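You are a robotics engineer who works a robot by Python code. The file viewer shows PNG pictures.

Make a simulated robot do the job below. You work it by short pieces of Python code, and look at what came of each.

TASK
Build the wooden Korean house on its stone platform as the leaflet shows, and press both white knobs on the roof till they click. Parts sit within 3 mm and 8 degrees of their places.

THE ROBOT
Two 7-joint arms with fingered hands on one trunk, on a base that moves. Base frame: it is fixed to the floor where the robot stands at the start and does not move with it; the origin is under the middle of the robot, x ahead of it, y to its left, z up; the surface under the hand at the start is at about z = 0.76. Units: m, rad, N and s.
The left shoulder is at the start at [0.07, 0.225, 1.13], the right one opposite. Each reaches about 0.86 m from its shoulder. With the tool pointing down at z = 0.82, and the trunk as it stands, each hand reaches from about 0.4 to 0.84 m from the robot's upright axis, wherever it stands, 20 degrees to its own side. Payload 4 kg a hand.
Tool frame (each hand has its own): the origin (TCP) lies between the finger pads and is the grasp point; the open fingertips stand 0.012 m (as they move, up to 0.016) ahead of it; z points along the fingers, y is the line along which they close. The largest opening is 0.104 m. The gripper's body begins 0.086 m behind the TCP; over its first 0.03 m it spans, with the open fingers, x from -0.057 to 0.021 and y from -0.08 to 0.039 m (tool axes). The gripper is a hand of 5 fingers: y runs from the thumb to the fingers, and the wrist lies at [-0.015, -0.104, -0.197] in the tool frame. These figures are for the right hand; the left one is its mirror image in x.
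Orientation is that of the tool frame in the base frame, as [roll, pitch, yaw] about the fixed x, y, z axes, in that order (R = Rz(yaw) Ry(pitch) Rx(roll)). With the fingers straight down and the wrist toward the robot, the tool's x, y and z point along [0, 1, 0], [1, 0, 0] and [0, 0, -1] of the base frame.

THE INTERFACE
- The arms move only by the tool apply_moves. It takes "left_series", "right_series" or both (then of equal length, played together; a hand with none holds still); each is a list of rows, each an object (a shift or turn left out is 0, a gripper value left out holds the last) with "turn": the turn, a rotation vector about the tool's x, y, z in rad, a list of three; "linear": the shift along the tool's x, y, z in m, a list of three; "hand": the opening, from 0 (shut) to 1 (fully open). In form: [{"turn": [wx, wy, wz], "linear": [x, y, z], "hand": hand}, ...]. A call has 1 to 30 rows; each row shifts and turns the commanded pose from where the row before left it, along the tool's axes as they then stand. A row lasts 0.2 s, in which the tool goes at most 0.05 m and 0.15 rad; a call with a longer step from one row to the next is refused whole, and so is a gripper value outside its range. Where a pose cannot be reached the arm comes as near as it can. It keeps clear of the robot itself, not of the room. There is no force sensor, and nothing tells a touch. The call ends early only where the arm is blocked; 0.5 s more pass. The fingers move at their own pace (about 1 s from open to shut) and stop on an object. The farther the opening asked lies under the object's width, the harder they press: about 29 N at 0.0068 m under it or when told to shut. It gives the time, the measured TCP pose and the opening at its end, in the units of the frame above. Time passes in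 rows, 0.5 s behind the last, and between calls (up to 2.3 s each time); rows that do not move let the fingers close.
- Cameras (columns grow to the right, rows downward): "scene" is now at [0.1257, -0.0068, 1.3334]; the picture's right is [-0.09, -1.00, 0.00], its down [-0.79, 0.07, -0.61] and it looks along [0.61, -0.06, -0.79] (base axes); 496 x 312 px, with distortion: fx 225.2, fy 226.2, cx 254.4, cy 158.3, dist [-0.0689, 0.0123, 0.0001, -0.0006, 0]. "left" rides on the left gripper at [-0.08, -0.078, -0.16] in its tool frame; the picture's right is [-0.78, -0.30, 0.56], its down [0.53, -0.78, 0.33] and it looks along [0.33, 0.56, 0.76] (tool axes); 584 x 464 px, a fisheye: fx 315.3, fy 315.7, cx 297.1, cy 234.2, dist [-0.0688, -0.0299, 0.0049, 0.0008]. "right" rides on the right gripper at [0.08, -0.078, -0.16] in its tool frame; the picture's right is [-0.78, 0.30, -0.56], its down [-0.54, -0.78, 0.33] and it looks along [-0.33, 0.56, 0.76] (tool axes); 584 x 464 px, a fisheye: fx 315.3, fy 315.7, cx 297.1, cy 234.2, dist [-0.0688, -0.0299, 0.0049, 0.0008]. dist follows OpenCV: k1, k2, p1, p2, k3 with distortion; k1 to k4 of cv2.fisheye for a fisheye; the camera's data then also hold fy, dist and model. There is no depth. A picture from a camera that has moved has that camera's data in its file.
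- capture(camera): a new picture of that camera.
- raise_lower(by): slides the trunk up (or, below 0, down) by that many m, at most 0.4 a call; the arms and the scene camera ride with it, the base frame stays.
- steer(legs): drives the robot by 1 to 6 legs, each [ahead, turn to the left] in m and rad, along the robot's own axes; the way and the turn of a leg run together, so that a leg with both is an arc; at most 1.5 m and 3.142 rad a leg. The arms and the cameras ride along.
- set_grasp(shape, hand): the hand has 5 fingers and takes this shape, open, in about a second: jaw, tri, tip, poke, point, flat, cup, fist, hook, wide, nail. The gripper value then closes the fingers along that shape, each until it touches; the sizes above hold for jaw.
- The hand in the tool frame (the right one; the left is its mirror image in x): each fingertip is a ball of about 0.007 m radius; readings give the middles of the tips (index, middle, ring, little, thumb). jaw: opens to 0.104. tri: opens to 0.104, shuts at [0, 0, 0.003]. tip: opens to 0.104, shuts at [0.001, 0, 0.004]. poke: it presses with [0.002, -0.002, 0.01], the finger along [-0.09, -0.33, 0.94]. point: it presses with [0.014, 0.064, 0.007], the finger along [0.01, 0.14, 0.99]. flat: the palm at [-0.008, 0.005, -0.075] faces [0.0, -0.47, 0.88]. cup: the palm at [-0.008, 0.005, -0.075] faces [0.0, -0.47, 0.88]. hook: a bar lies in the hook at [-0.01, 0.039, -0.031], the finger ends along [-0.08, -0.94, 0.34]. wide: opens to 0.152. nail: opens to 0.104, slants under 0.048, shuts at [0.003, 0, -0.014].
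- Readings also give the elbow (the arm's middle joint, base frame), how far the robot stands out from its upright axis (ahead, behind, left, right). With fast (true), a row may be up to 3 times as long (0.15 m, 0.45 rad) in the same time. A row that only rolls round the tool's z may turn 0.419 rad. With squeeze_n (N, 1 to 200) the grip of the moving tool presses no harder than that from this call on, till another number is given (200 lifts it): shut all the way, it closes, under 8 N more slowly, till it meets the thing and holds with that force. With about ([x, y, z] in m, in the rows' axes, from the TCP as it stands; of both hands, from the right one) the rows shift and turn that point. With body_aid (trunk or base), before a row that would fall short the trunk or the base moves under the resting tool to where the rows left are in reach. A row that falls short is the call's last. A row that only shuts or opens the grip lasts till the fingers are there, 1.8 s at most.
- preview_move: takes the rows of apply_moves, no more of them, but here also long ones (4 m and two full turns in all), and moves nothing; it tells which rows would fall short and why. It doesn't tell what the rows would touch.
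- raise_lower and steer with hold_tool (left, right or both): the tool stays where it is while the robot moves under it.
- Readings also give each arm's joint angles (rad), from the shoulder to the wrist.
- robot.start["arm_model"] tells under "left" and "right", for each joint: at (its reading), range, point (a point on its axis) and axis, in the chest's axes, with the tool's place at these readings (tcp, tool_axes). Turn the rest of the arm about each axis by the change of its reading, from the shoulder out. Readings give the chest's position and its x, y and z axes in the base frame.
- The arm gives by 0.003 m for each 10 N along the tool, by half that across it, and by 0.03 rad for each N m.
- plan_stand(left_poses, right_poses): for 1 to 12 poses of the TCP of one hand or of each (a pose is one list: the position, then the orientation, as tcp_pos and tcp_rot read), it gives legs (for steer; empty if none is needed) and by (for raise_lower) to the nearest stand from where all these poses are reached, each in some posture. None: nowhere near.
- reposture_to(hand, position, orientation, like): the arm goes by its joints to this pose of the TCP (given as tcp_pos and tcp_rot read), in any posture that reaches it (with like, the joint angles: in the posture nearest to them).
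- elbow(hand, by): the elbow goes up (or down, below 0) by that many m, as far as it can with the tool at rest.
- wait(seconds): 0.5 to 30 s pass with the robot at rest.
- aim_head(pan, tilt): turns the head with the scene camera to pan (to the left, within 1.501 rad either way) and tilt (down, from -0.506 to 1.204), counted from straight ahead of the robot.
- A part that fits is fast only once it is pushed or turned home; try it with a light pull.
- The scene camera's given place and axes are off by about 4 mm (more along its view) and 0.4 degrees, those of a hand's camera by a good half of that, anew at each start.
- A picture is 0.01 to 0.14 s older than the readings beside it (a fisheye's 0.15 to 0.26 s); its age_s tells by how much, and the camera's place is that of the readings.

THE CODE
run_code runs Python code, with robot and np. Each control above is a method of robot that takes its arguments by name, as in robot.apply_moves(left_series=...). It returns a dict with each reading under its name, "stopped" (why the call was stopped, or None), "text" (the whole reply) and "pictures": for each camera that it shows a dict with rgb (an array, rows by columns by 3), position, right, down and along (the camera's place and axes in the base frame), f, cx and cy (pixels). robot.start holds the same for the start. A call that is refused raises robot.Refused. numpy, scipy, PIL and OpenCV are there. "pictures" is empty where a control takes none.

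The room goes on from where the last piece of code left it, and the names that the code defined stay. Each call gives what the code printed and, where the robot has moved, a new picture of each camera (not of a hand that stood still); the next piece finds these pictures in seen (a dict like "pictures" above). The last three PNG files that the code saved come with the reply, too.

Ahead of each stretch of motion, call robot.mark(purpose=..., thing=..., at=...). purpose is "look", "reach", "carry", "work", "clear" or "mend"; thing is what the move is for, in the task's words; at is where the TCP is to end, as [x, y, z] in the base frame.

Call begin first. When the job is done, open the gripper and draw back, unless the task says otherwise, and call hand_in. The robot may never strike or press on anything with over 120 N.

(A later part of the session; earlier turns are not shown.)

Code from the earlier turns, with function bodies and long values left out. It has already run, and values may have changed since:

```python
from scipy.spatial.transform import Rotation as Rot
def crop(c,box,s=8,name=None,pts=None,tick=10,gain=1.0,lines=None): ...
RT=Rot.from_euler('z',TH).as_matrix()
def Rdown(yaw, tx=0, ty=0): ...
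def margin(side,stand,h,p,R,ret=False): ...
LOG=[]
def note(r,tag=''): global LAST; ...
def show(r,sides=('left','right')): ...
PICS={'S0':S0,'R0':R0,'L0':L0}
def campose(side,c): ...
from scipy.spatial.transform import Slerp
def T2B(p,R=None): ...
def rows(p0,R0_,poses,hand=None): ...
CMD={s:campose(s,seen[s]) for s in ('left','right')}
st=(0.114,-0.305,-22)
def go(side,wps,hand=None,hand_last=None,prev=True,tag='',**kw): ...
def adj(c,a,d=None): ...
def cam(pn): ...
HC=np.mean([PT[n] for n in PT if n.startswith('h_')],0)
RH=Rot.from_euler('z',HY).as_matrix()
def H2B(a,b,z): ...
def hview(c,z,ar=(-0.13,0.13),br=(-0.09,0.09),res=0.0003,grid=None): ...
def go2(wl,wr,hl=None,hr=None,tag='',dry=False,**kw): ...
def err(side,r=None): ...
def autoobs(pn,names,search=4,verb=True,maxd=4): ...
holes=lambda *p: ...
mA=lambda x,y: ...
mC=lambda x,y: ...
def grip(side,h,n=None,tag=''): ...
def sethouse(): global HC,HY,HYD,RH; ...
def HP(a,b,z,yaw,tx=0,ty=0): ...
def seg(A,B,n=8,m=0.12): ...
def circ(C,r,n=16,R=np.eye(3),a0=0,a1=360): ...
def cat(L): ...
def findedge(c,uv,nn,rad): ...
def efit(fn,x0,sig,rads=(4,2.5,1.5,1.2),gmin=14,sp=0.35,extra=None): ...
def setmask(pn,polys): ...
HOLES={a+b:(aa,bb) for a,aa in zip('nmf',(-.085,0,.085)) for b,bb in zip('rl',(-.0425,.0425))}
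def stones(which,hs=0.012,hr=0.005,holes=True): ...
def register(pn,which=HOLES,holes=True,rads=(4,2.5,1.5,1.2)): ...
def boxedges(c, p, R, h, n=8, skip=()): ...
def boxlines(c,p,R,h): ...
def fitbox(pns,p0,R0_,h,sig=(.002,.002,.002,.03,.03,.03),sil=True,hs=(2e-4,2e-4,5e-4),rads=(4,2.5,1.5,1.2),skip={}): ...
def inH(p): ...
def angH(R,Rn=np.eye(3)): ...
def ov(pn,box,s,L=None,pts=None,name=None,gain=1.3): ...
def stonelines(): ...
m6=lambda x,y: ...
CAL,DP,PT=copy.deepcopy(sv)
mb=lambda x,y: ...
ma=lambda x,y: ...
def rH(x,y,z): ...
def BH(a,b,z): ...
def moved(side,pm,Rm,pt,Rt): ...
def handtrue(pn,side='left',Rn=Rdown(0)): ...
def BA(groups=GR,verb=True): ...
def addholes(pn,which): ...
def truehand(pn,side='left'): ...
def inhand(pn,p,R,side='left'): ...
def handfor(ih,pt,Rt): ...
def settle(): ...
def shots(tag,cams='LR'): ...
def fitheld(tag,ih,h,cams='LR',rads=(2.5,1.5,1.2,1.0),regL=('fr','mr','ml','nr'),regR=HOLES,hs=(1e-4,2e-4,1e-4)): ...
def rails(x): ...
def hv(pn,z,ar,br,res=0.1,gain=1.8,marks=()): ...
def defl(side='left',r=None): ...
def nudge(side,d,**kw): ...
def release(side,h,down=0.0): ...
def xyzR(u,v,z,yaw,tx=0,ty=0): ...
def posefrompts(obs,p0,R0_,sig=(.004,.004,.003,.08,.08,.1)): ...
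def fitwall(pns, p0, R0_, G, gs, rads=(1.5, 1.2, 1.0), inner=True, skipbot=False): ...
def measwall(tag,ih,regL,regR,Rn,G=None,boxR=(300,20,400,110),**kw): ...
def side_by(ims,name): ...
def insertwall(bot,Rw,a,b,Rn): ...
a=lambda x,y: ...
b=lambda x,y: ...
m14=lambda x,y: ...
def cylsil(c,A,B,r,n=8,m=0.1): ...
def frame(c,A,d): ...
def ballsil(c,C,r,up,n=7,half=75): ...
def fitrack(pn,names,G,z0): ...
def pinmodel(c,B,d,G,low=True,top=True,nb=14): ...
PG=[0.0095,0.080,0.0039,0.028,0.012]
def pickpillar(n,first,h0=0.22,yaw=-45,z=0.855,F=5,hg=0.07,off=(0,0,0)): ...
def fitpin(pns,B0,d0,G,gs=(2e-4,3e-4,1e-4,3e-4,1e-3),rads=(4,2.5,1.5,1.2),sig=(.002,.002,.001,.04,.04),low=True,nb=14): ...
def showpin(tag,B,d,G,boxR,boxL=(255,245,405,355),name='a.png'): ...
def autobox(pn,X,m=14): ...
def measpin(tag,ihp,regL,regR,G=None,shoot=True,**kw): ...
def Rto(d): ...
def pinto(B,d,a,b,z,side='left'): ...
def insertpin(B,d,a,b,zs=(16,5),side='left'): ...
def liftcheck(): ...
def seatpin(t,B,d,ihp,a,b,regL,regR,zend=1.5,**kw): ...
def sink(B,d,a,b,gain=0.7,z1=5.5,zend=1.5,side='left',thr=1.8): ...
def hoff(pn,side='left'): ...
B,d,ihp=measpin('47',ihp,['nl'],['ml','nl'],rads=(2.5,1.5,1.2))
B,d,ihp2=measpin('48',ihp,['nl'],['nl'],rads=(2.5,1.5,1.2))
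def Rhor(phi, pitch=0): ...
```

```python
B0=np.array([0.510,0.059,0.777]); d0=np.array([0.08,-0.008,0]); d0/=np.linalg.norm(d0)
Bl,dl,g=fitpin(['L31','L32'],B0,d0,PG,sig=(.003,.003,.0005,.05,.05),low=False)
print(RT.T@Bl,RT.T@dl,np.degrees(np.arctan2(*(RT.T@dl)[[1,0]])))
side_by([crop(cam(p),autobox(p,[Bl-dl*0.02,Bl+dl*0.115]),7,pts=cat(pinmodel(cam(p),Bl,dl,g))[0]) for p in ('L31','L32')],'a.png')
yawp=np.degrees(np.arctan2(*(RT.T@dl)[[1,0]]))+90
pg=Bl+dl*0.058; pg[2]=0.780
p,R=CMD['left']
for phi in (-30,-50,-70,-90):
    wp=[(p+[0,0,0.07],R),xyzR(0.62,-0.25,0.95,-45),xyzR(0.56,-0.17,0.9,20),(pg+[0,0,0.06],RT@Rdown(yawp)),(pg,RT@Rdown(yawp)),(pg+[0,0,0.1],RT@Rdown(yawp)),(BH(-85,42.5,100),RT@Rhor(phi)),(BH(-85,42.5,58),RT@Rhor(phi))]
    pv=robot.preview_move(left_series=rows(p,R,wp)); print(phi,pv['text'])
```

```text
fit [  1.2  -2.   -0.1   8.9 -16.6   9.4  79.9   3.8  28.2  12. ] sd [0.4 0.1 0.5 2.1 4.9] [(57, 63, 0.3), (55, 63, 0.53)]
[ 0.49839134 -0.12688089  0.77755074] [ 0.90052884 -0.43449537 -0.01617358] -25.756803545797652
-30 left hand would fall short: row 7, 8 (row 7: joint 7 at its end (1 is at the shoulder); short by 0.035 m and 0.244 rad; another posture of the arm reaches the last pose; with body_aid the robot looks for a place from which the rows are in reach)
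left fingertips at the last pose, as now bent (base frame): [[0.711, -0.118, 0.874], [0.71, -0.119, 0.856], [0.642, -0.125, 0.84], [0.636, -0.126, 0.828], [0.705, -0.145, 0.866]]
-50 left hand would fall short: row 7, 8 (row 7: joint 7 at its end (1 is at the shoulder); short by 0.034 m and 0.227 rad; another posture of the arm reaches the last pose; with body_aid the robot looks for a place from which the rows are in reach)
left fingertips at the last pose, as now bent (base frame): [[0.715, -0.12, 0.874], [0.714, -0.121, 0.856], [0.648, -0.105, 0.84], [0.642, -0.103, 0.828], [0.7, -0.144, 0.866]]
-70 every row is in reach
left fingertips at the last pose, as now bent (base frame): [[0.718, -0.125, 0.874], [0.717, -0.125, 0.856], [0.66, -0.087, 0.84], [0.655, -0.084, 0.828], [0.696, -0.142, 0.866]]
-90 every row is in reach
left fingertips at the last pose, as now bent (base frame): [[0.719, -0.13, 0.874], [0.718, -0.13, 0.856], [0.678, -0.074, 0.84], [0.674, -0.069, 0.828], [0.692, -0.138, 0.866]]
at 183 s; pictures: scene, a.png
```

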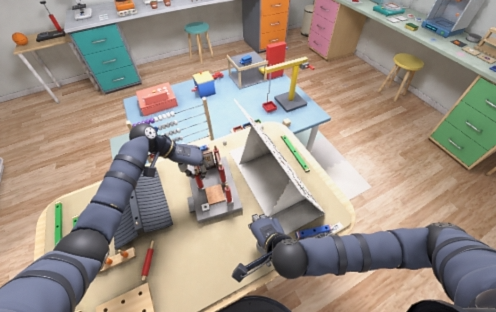

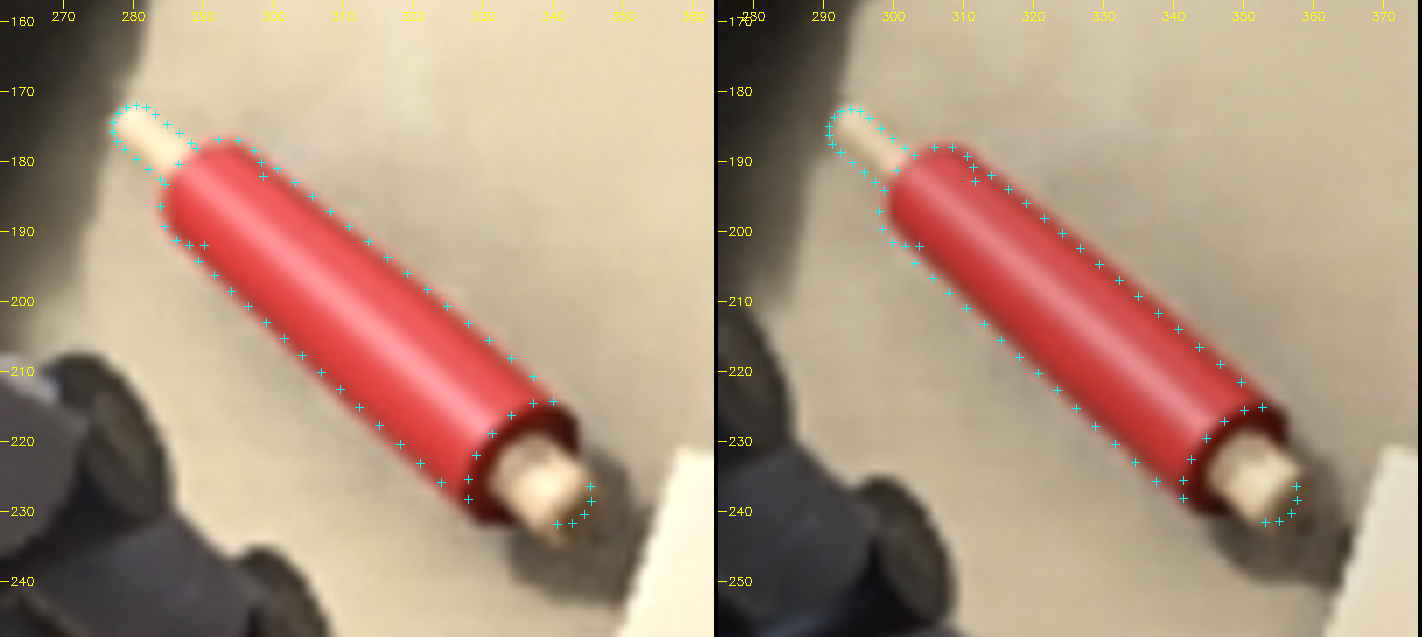

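```python
p,R=CMD['left']
robot.mark(purpose='clear',thing='front pillar',at=list(map(float,p+[0,0,0.06])))
release('left',0.25)
Rg=RT@Rdown(yawp)
r=go('left',[(p+[0,0,0.03],R),(p+[0,0,0.062],R)],vmax=0.025,prev=False)
robot.mark(purpose='reach',thing='red pillar lying on the mat',at=list(map(float,pg)))
r=go('left',[xyzR(0.64,-0.29,0.96,-60),xyzR(0.575,-0.19,0.92,10),(pg+[0,0,0.055],Rg)],hand=0.34,wmax=0.135)
show(r,('left',))
shots('49'); defl()
B2,d2,g=fitpin(['L49'],Bl,dl,PG,sig=(.003,.003,.0003,.05,.05),low=False)
print(RT.T@B2,RT.T@d2)
side_by([crop(cam(p),autobox(p,[Bl-dl*0.02,Bl+dl*0.115],30),6,pts=cat(pinmodel(cam(p),B2,d2,g))[0]) for p in ('L49',)]+[ov('R49',(200,0,400,120),4)],'a.png')
```

```text
left [0.5685, 0.0528, 0.8333] T [ 0.5507 -0.1506  0.8333] [3.138, -0.002, 3.049] 0.032 q [-0.215, 0.087, -0.138, 1.976, -0.604, -1.772, 1.534] elb [ 0.226 -0.076  0.996]
t 190.9 [0.2128, -0.2423, -0.026] [0.2143, -0.2459, 1.3213]
defl(H) mm [-0.6  1.6 -1.1] rot [-0.9 -0.8 -3.6]
fit [ -2.1   2.4  -0.    4.3 -11.2   9.4  80.    3.8  28.   12. ] sd [ 0.7  0.2  0.3  4.2 37.6] [(29, 63, 0.17)]
[ 0.49718068 -0.12415071  0.77790839] [ 0.903715   -0.42738853 -0.0252637 ]
at 191 s; pictures: scene, left
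```

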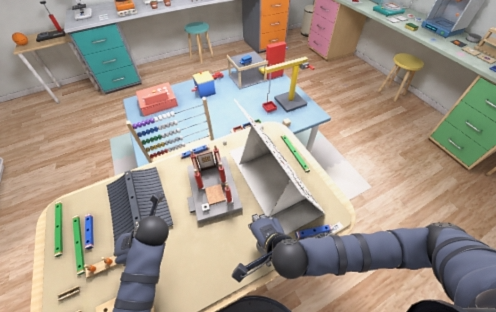

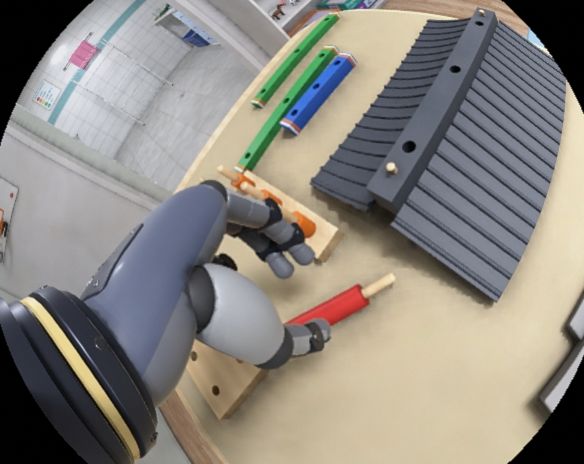

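```python
side_by([crop(cam('L49'),(250,250,420,360),6,pts=cat(pinmodel(cam('L49'),B2,d2,g))[0]),ov('R49',(200,0,400,120),3)],'b.png')
ov('L49',(290,0,584,320),4,name='c.png',gain=1.8)
ph,Rh=campose('left',cam('L49')); print('pillar in hand frame',Rh.T@(B2-ph),Rh.T@d2, 'hand true-cmd',RT.T@(ph-CMD['left'][0]))
ph,Rh=campose('left',PICS['L49']); print('pillar in hand frame',Rh.T@(B2-ph),Rh.T@d2, 'hand true-cmd',RT.T@(ph-CMD['left'][0]))
```

```text
pillar in hand frame [ 0.05992416 -0.00128947  0.05427081] [-0.99958587  0.01513766  0.02447321] hand true-cmd [ 0.00091389  0.00257003 -0.00286777]
pillar in hand frame [ 5.92405423e-02 -8.73718273e-05  5.52404823e-02] [-0.99963998  0.01139853  0.0242896 ] hand true-cmd [-0.00012773  0.00197738 -0.00190977]
at 191 s; pictures: b.png, c.png
```

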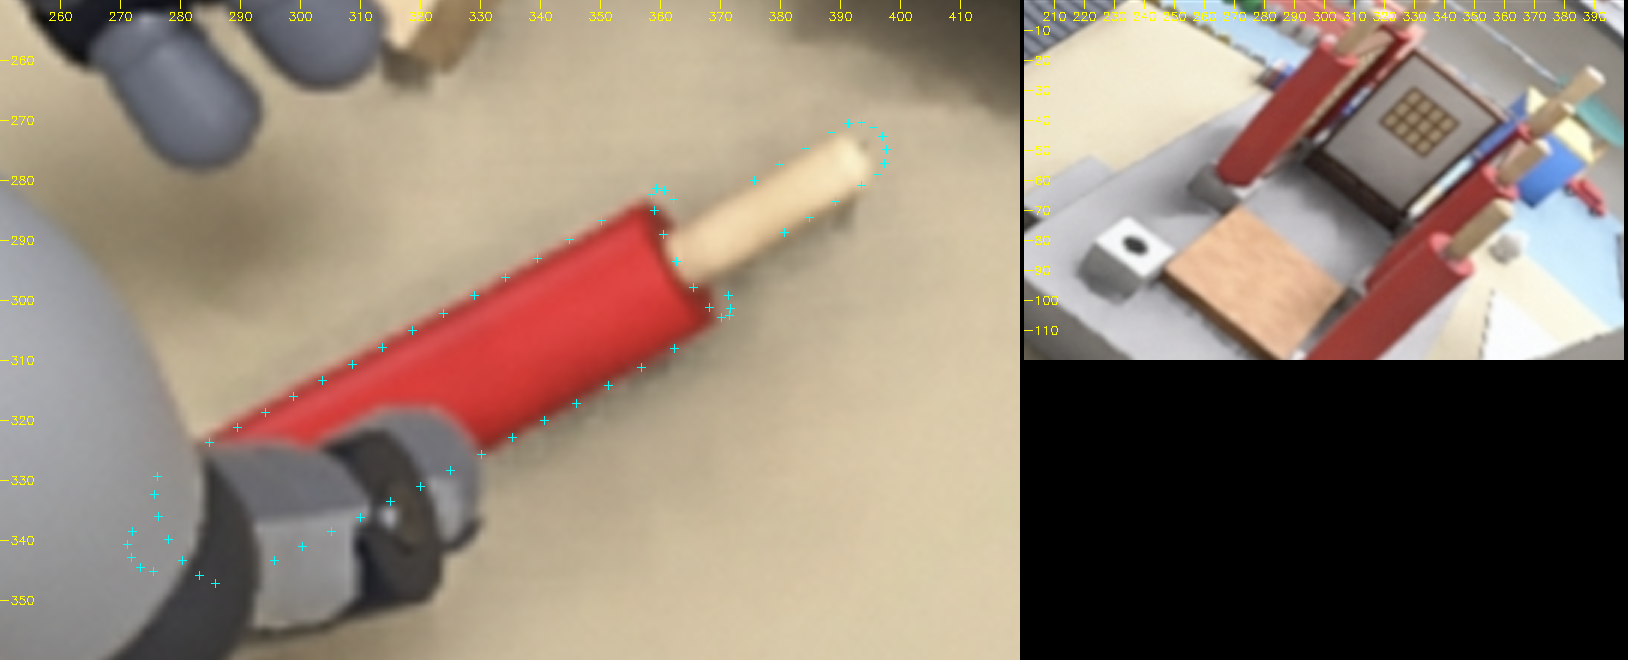

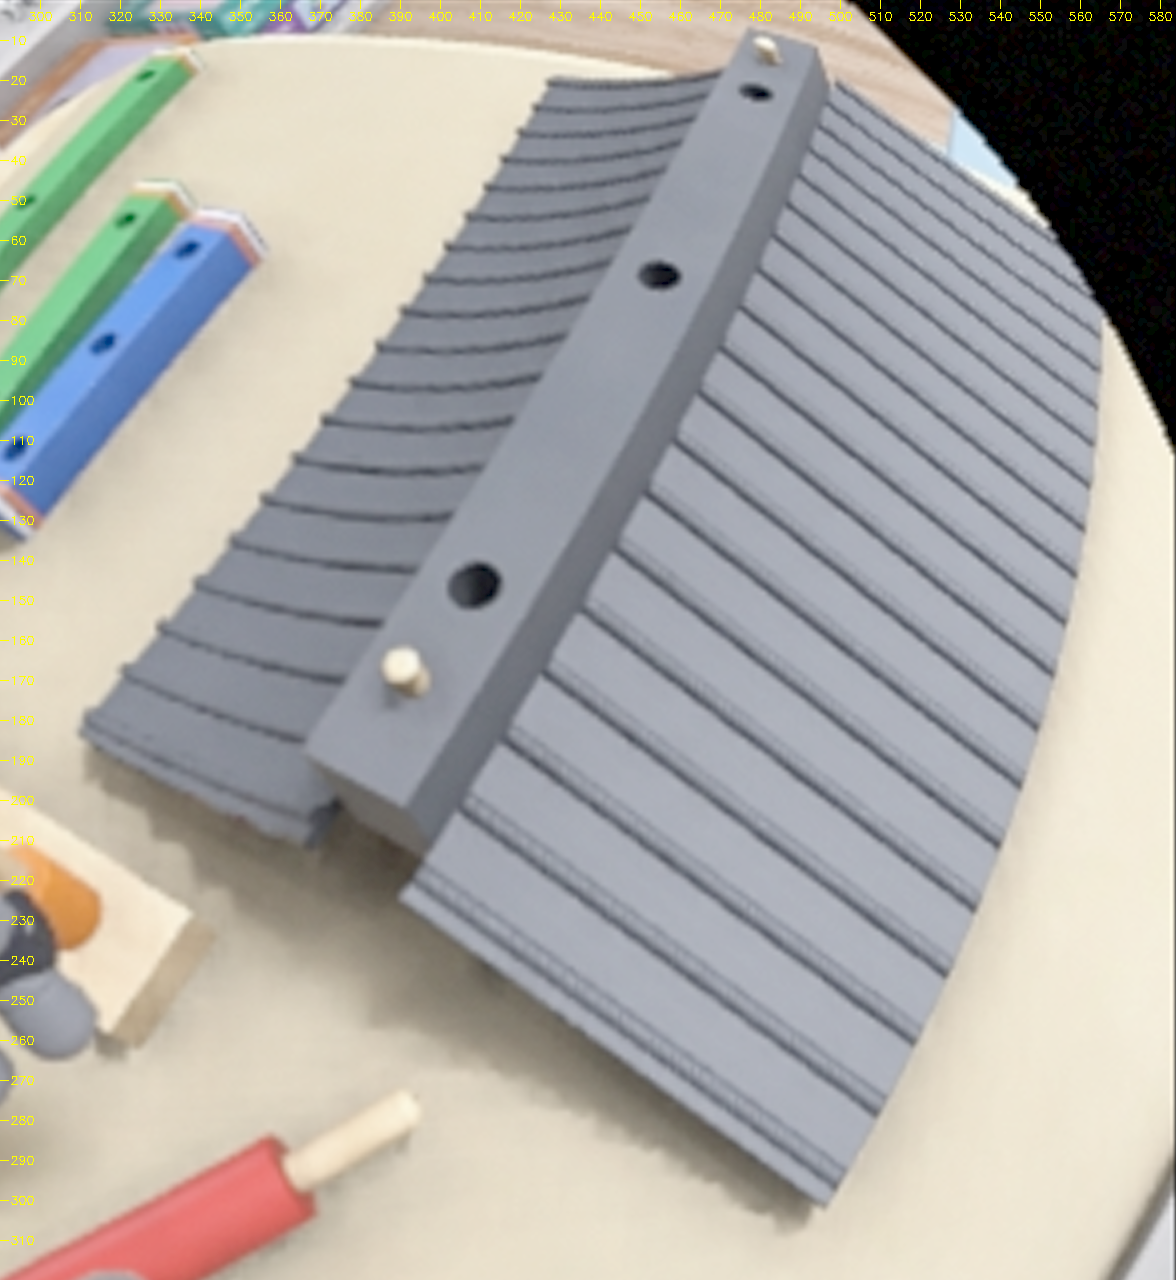

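```python
p,R=CMD['left']
r=go('left',[(p-[0,0,0.053],R)],vmax=0.018,prev=False); df=defl()
if df[2]<1.5:
    grip('left',0.07,5); defl()
    robot.mark(purpose='carry',thing='front pillar',at=list(map(float,BH(-85,42.5,58))))
    r=nudge('left',[0,0,24],vmax=0.012); print(r['left_opening'],r['left_fingertips'])
```

```text
defl(H) mm [1.4 1.2 0.2] rot [ 1.2 -1.4 -3.6]
open 0.0132 [[-0.0075, 0.0148, 0.0037], [0.0074, 0.0156, 0.0045], [0.0246, -0.0072, -0.059], [0.0354, -0.0071, -0.0654], [0.0005, -0.0149, 0.0038]]
defl(H) mm [0.8 0.9 0.2] rot [-0.3  1.1 -3.6]
0.0132 [[-0.0075, 0.0148, 0.0037], [0.0095, 0.0144, 0.0043], [0.0243, -0.0064, -0.0645], [0.0372, -0.0064, -0.069], [0.0009, -0.0145, 0.0028]]
at 195 s; pictures: scene, left
```

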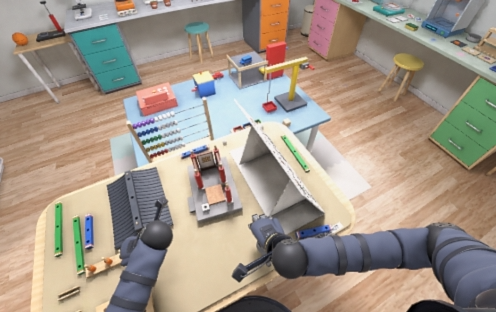

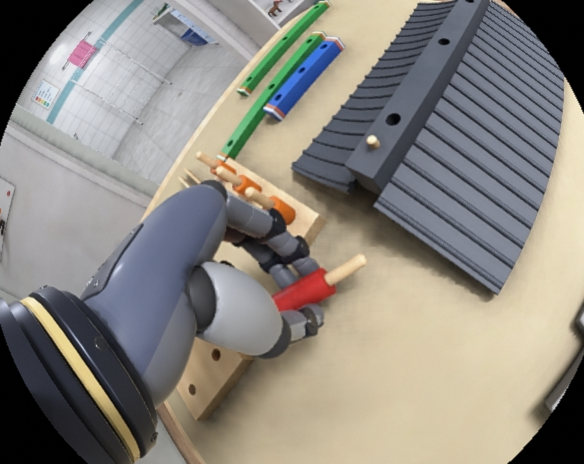

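```python
ihp=(np.array([0.058,0,0.003]),np.array([-1.,0,0]))
Rp=RT@Rhor(-80); p,R=CMD['left']
def over(z): return BH(-85,42.5,z)-Rp@ihp[0],Rp
Rm=Slerp([0,1],Rot.from_matrix([R,Rp]))([0.15,0.65]).as_matrix()
wp=[(T2B([0.555,-0.165,0.87]),Rm[0]),(T2B([0.585,-0.27,0.925]),Rm[1]),(over(45)[0]+RH@np.array([0,0.012,0]),Rp),over(20)]
r=go('left',wp,wmax=0.11,vmax=0.03)
show(r,('left',))
shots('50'); defl()
side_by([ov('L50',(150,150,450,420),3),ov('R50',(180,0,340,140),6)],'a.png')
```

```text
left [0.7033, -0.1268, 0.8834] T [ 0.6137 -0.3661  0.8834] [-2.621, 1.569, 2.627] 0.0136 q [-0.216, 0.276, -0.283, 1.463, -0.065, 0.398, 1.827] elb [ 0.25  -0.027  1.005]
t 199.9 [0.2128, -0.2423, -0.026] [0.2144, -0.246, 1.3218]
defl(H) mm [-0.3  1.6 -1.9] rot [1.2 1.4 1.5]
at 200 s; pictures: scene, left, a.png
```

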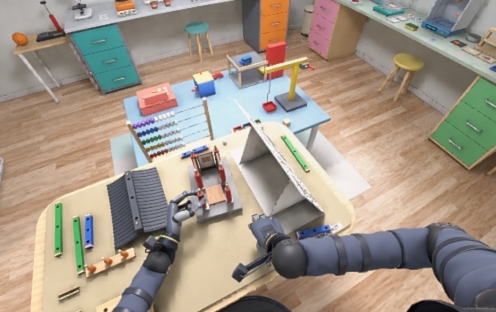

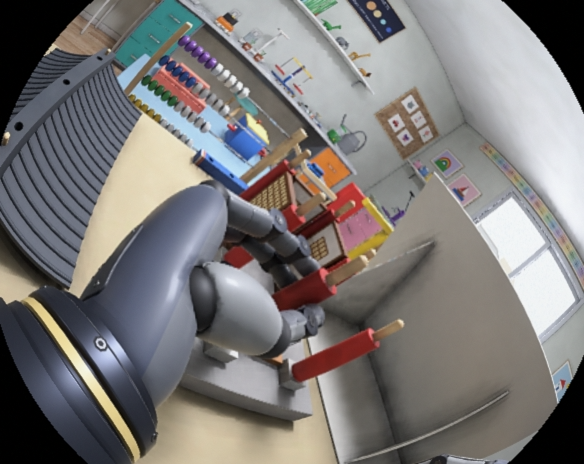

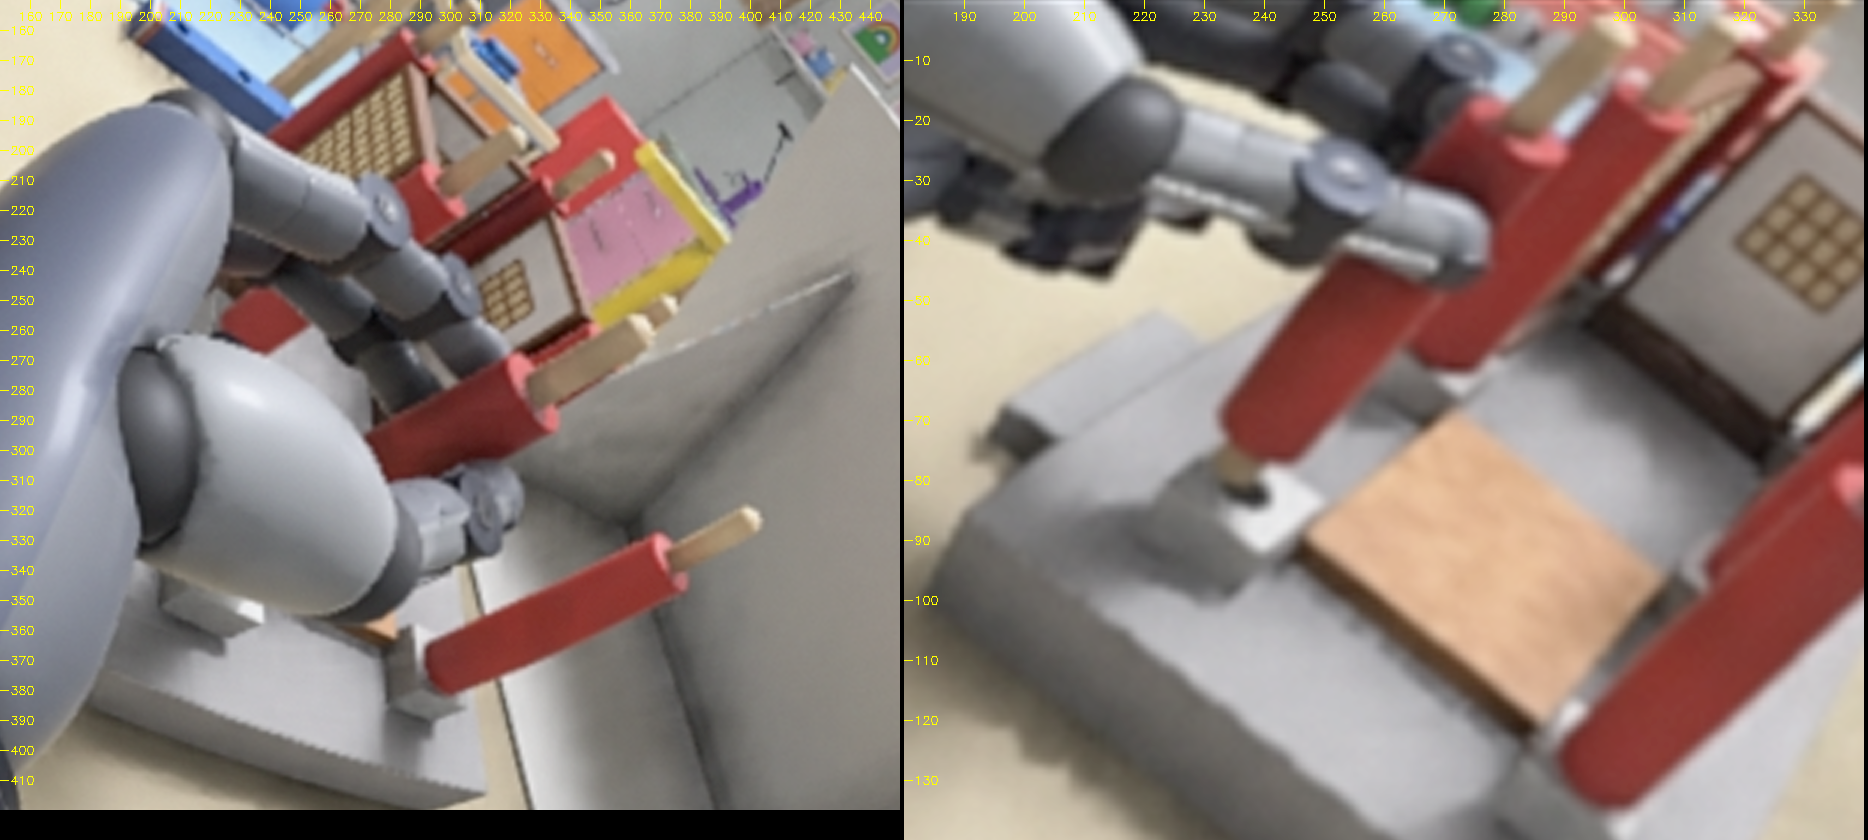

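```python
register('R50',['nl'],rads=(2.5,1.5,1.2))
PIL={}
a,b=HOLES['nr']; Bn,dn,g=fitpin(['L47','L48','R48','R50'],H2B(a,b,HC[2]),np.array([0,0,1.]),PG,rads=(2.5,1.5,1.2),low=False); PIL['nr']=(Bn,dn)
print('nr',inH(Bn),inH(Bn+dn*0.08),inH(Bn+dn*0.108),g)
PG2=g
def regmodel(pn,fnm,rads=(4,2.5,1.5,1.2),sig=(.0015,.002)):
    c0=adj(PICS[pn],CAL[pn[0]])
    def fn(x):
        c=adj(c0,np.zeros(9),x[:6]); return [(c,)+cat(fnm(c))]
    x,sd,info=efit(fn,np.zeros(6),[sig[0]]*3+[sig[1]]*3,rads)
    DP[pn]=x[:6]; print(pn,'reg',np.round(x*1e3,2),'sd',np.round(sd*1e3,2),info)
PICS['L50']['mask']=None
setmask('L50',[[(0,280),(150,200),(215,175),(290,215),(322,270),(328,330),(275,360),(200,350),(150,440),(0,464)]])
fm=lambda c:pinmodel(c,Bn,dn,PG2,low=False)+[stones(['nr','nl'],holes=False)]
regmodel('L50',fm)
handtrue('L50',Rn=RH.T@Rp)
setmask('L50',[[(0,280),(150,200),(215,175),(228,260),(275,290),(282,310),(322,303),(328,330),(275,360),(200,350),(150,440),(0,464)]])
ph,Rh=truehand('L50'); B0=ph+Rh@ihp[0]; d0=Rh@ihp[1]
B,d,g=fitpin(['L50','R50'],B0,d0,PG2)
print('pred',inH(B0),'B',inH(B),'top',inH(B+d*.08),np.degrees(RH.T@d)[:2])
side_by([crop(cam('L50'),(190,240,420,410),4,pts=np.vstack([cat(fm(cam('L50')))[0],cat(pinmodel(cam('L50'),B,d,g))[0]]),gain=1.5),crop(cam('R50'),(210,0,320,110),7,pts=np.vstack([stones(['nl'])[0],cat(pinmodel(cam('R50'),B,d,g))[0]]),gain=1.5)],'a.png')
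```

```text
R50 reg [-0.03 -0.1   0.02  0.05  0.17 -0.07 11.89  4.77] [(27, 32, 0.17)]
fit [-0.4 -0.2  0.3  1.2  3.2  9.3 79.7  4.  27.8 12. ] sd [0.1 0.1 0.2 1.2 1.3] [(62, 63, 0.31), (62, 63, 0.25), (62, 63, 0.2), (60, 63, 0.2)]
nr [-85.5 -42.8   0.3] [-85.4 -42.5  80.3] [-85.4 -42.4 108.3] [0.00932883 0.07973862 0.00402607 0.02778316 0.012     ]
L50 reg [-0.15 -0.83 -0.53 -0.89  0.52 -0.55] sd [0.47 0.52 0.45 1.58 1.59 1.79] [(78, 103, 0.32)]
L50 place [-86.3  47.7  76.7] [0.09 0.13 0.16] true [-86.8  46.8  76.2] [0.04 0.17 0.13] cmd [-86.   45.3  78. ] [ 0.  0. -0.]
fit [  0.8   1.4  -0.6 -42.3 -20.3   9.4  79.7   4.   28.1  11.4] sd [0.2 0.1 0.3 3.1 3.7] [(28, 63, 0.32), (46, 68, 0.42)]
pred [-86.   44.   18.2] B [-84.2  47.   17.6] top [-85.3  43.4  97.5] [-0.74640998 -2.57125427]
at 200 s; pictures: a.png
```

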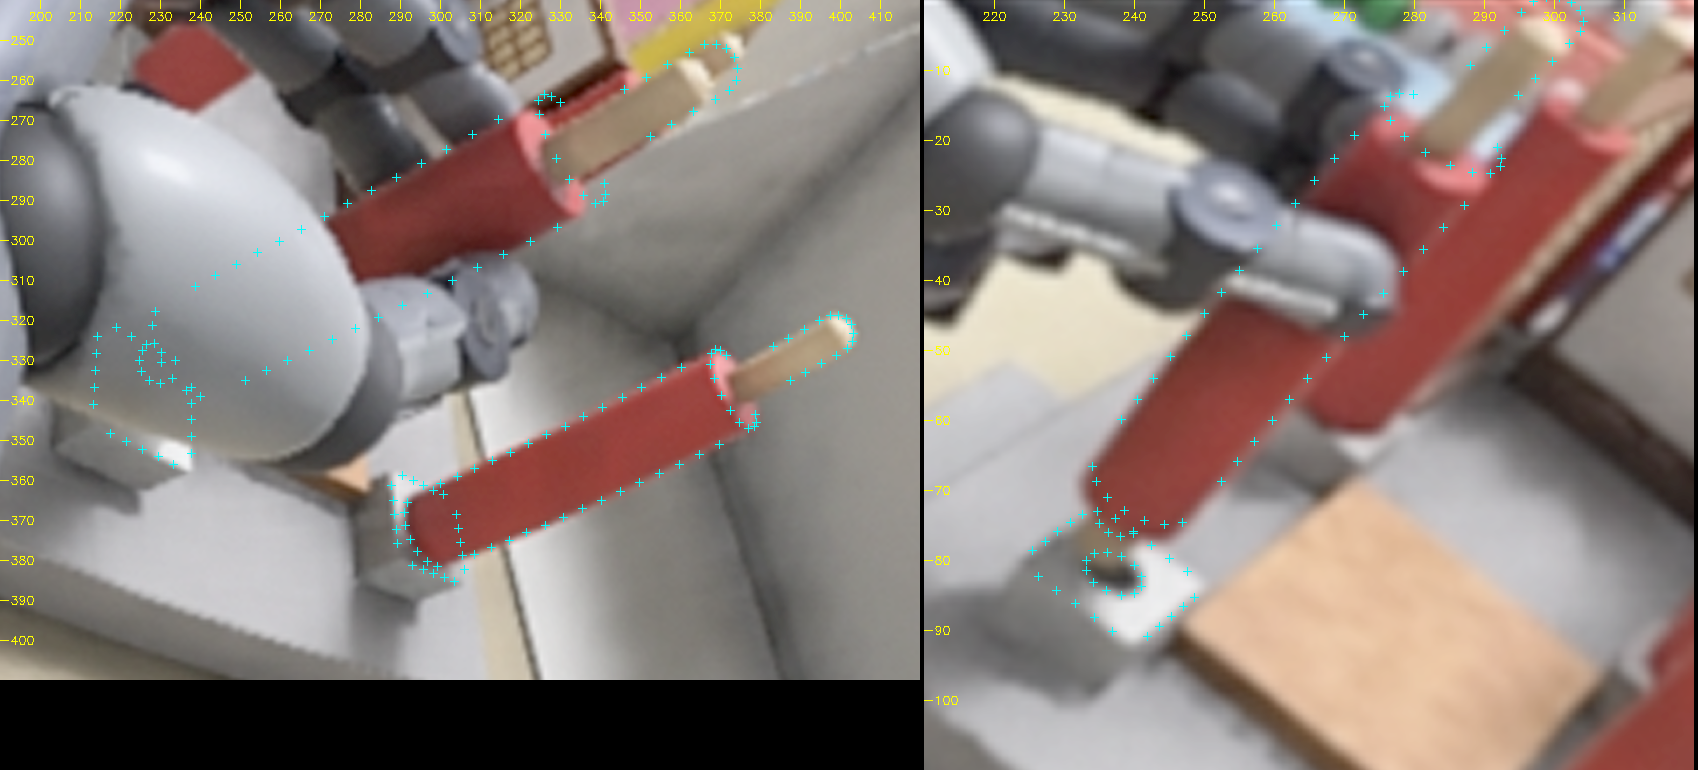

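```python
setmask('R50',[[(215,18),(262,22),(280,30),(280,48),(252,46),(215,42)]])
B,d,g=fitpin(['L50','R50'],B-d*0.0035,d,PG2,rads=(3,2,1.5,1.2))
print('B',inH(B),'top',inH(B+d*.08),np.degrees(RH.T@d)[:2]); ihp=(Rh.T@(B-ph),Rh.T@d); print(ihp)
side_by([crop(cam('L50'),(260,240,390,330),6,pts=np.vstack([cat(pinmodel(cam('L50'),B,d,g))[0]]),gain=1.5),crop(cam('R50'),(210,0,320,110),7,pts=np.vstack([stones(['nl'])[0],cat(pinmodel(cam('R50'),B,d,g))[0]]),gain=1.5)],'a.png')
```

```text
fit [ 0.  -0.2 -0.6  3.3 -8.1  9.3 79.9  4.  27.6 13.7] sd [0.2 0.1 0.2 2.9 3. ] [(36, 63, 0.21), (55, 68, 0.24)]
B [-84.5  47.1  13.5] top [-84.9  43.2  93.4] [-0.28936869 -2.77514251]
(array([0.06265211, 0.00240231, 0.00055549]), array([-0.99883121, -0.0230298 ,  0.04249521]))
at 200 s; pictures: a.png
```

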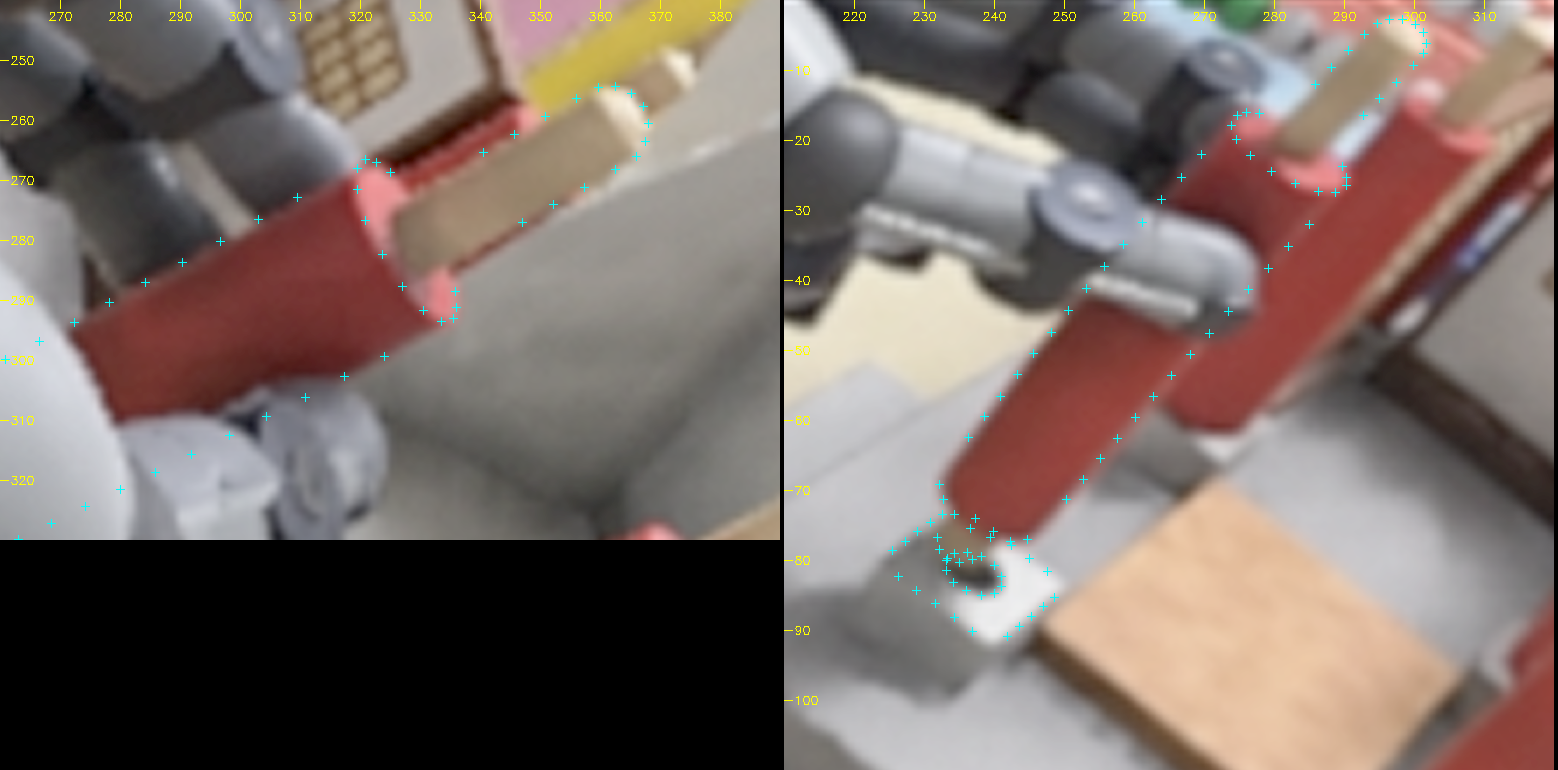

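```python
r=go('left',[pinto(B,d,-85,43.5,15.5),pinto(B,d,-85,42.7,14.8)],vmax=0.004,wmax=0.03,prev=False)
def meas6(tag):
    global ihp
    shots(tag); defl(); register('R'+tag,['nl'],rads=(2.5,1.5,1.2))
    setmask('L'+tag,[[(0,280),(150,200),(215,175),(290,215),(322,270),(328,330),(275,360),(200,350),(150,440),(0,464)]])
    regmodel('L'+tag,fm)
    setmask('L'+tag,[[(0,280),(150,200),(215,175),(228,260),(275,290),(282,310),(322,303),(328,330),(275,360),(200,350),(150,440),(0,464)]])
    ph,Rh=truehand('L'+tag); B0=ph+Rh@ihp[0]; d0=Rh@ihp[1]
    B,d,g=fitpin(['L'+tag,'R'+tag],B0,d0,PG2,rads=(3,2,1.5,1.2)); ihp=(Rh.T@(B-ph),Rh.T@d)
    print('pred',inH(B0),'B',inH(B),'top',inH(B+d*.08),np.degrees(RH.T@d)[:2])
    side_by([crop(cam('L'+tag),(260,240,390,330),6,pts=np.vstack([cat(pinmodel(cam('L'+tag),B,d,g))[0]]),gain=1.5),crop(cam('R'+tag),(210,0,320,110),7,pts=np.vstack([stones(['nl'])[0],cat(pinmodel(cam('R'+tag),B,d,g))[0]]),gain=1.5)],'a.png')
    return B,d
B,d=meas6('51')
```

```text
defl(H) mm [-0.1  2.1 -2.3] rot [ 3.9 -0.7  1.7]
R51 reg [ 0.06 -0.22 -0.02 -0.12 -0.09 -0.2  11.93  5.05] [(25, 32, 0.18)]
L51 reg [-0.46 -0.65 -1.08 -0.59  0.65 -0.28] sd [0.5  0.51 0.45 1.65 1.61 1.89] [(72, 103, 0.26)]
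fit [-0.5 -0.8  0.3 41.9 13.5  9.3 79.7  3.9 27.5 13.5] sd [0.2 0.1 0.2 3.1 2.9] [(35, 63, 0.2), (57, 68, 0.2)]
pred [-84.6  43.2  14.8] B [-86.1  41.   15.2] top [-84.7  43.8  95.1] [1.00768785 2.04885522]
at 202 s; pictures: scene, a.png
```

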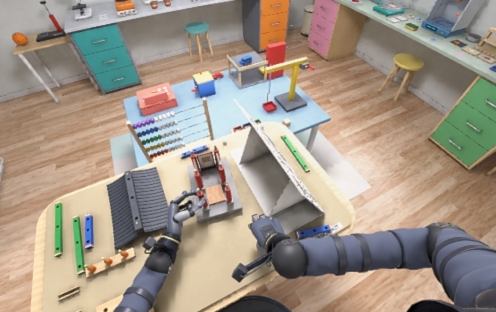

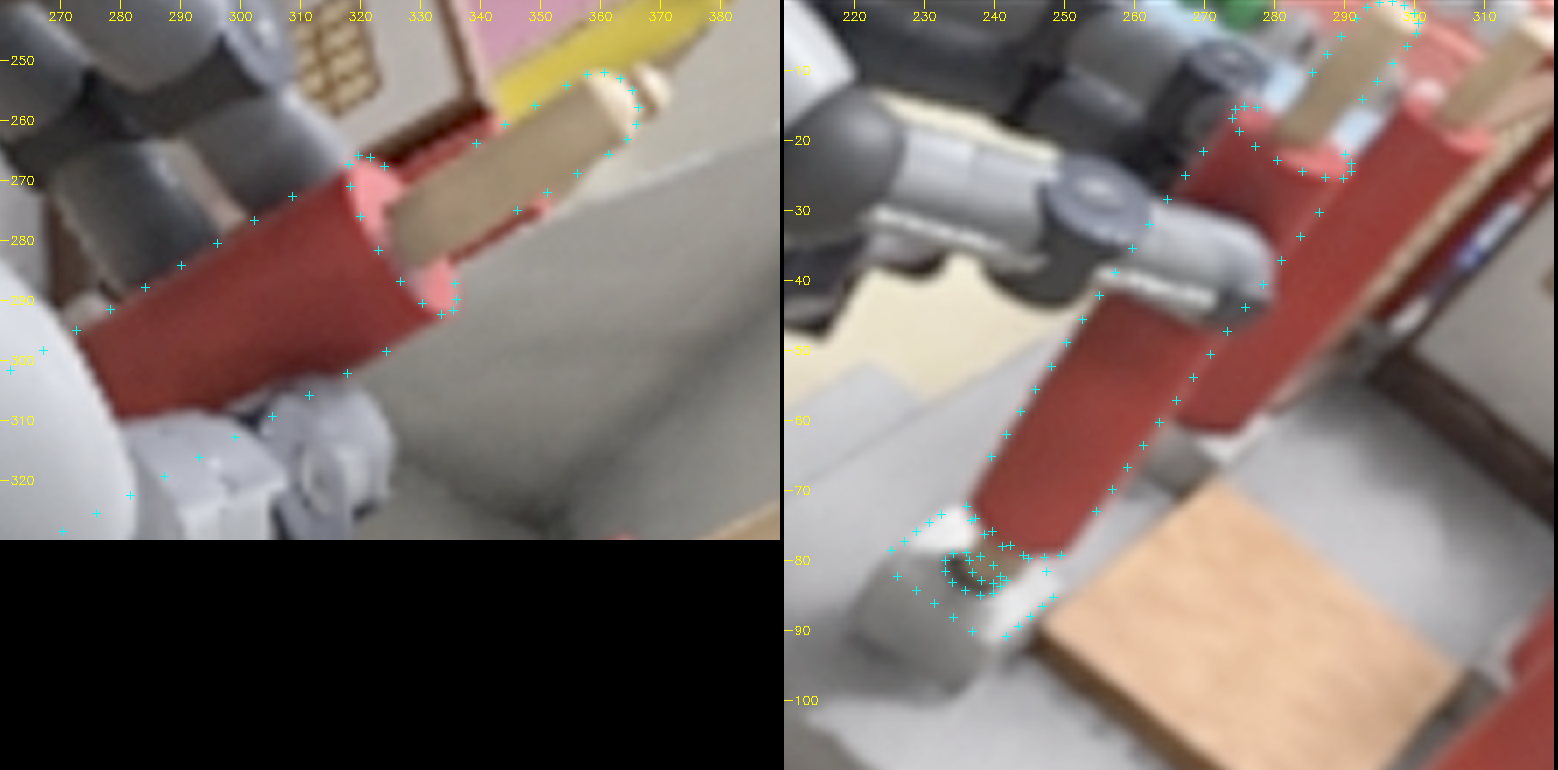

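```python
r=go('left',[pinto(B,d,-85.1,42.3,14.8)],vmax=0.004,wmax=0.025,prev=False)
B,d=meas6('52')
e=np.array([-85,42.5])-inH(B-d*0.01)[:2]; print('e',e)
if np.abs(e).max()<1.3 and d[2]>0.9996:
    ok=sink(B,d,-85,42.5); print(ok)
    B,d=meas6('53')
```

```text
defl(H) mm [-0.7  2.3 -0.7] rot [-3.2  2.5  1. ]
R52 reg [ 0.08 -0.25 -0.04 -0.17  0.16 -0.18 12.05  4.94] [(26, 32, 0.08)]
L52 reg [ 0.38 -1.16 -0.95 -0.81  0.24 -0.3 ] sd [0.44 0.51 0.44 1.55 1.59 1.73] [(72, 103, 0.21)]
fit [ -0.2   0.4   0.  -21.2   9.7   9.2  79.8   4.   27.5  13.9] sd [0.2 0.1 0.2 3.1 2.9] [(33, 63, 0.26), (65, 68, 0.3)]
pred [-85.1  41.5  15.2] B [-84.3  42.2  15.2] top [-86.   42.2  95.2] [-1.1551749  -0.03141695]
e [-0.9  0.3]
defl(H) mm [-0.2  0.8 -0.4] rot [-3.1  0.5  2. ]
defl(H) mm [ 0.1  1.  -1. ] rot [-3.2  2.5  1. ]
True
defl(H) mm [ 0.1  1.  -1. ] rot [-3.2  2.5  1. ]
R53 reg [-0.02 -0.05 -0.02 -0.05 -0.06  0.08 11.75  5.4 ] [(17, 32, 0.21)]
L53 reg [ 0.63 -0.12 -0.69 -0.49  0.56  0.14] sd [0.49 0.49 0.45 1.65 1.59 1.9 ] [(72, 103, 0.31)]
fit [  0.1   0.3   0.1  -8.2 -18.7   9.3  79.7   4.   27.6  10.5] sd [0.2 0.1 0.2 2.9 2.9] [(35, 63, 0.2), (63, 68, 0.23)]
pred [-84.9  41.5   2. ] B [-85.   42.5   2.1] top [-85.8  41.   82.1] [-0.62347865 -1.12923273]
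at 206 s; pictures: scene, left, a.png
```

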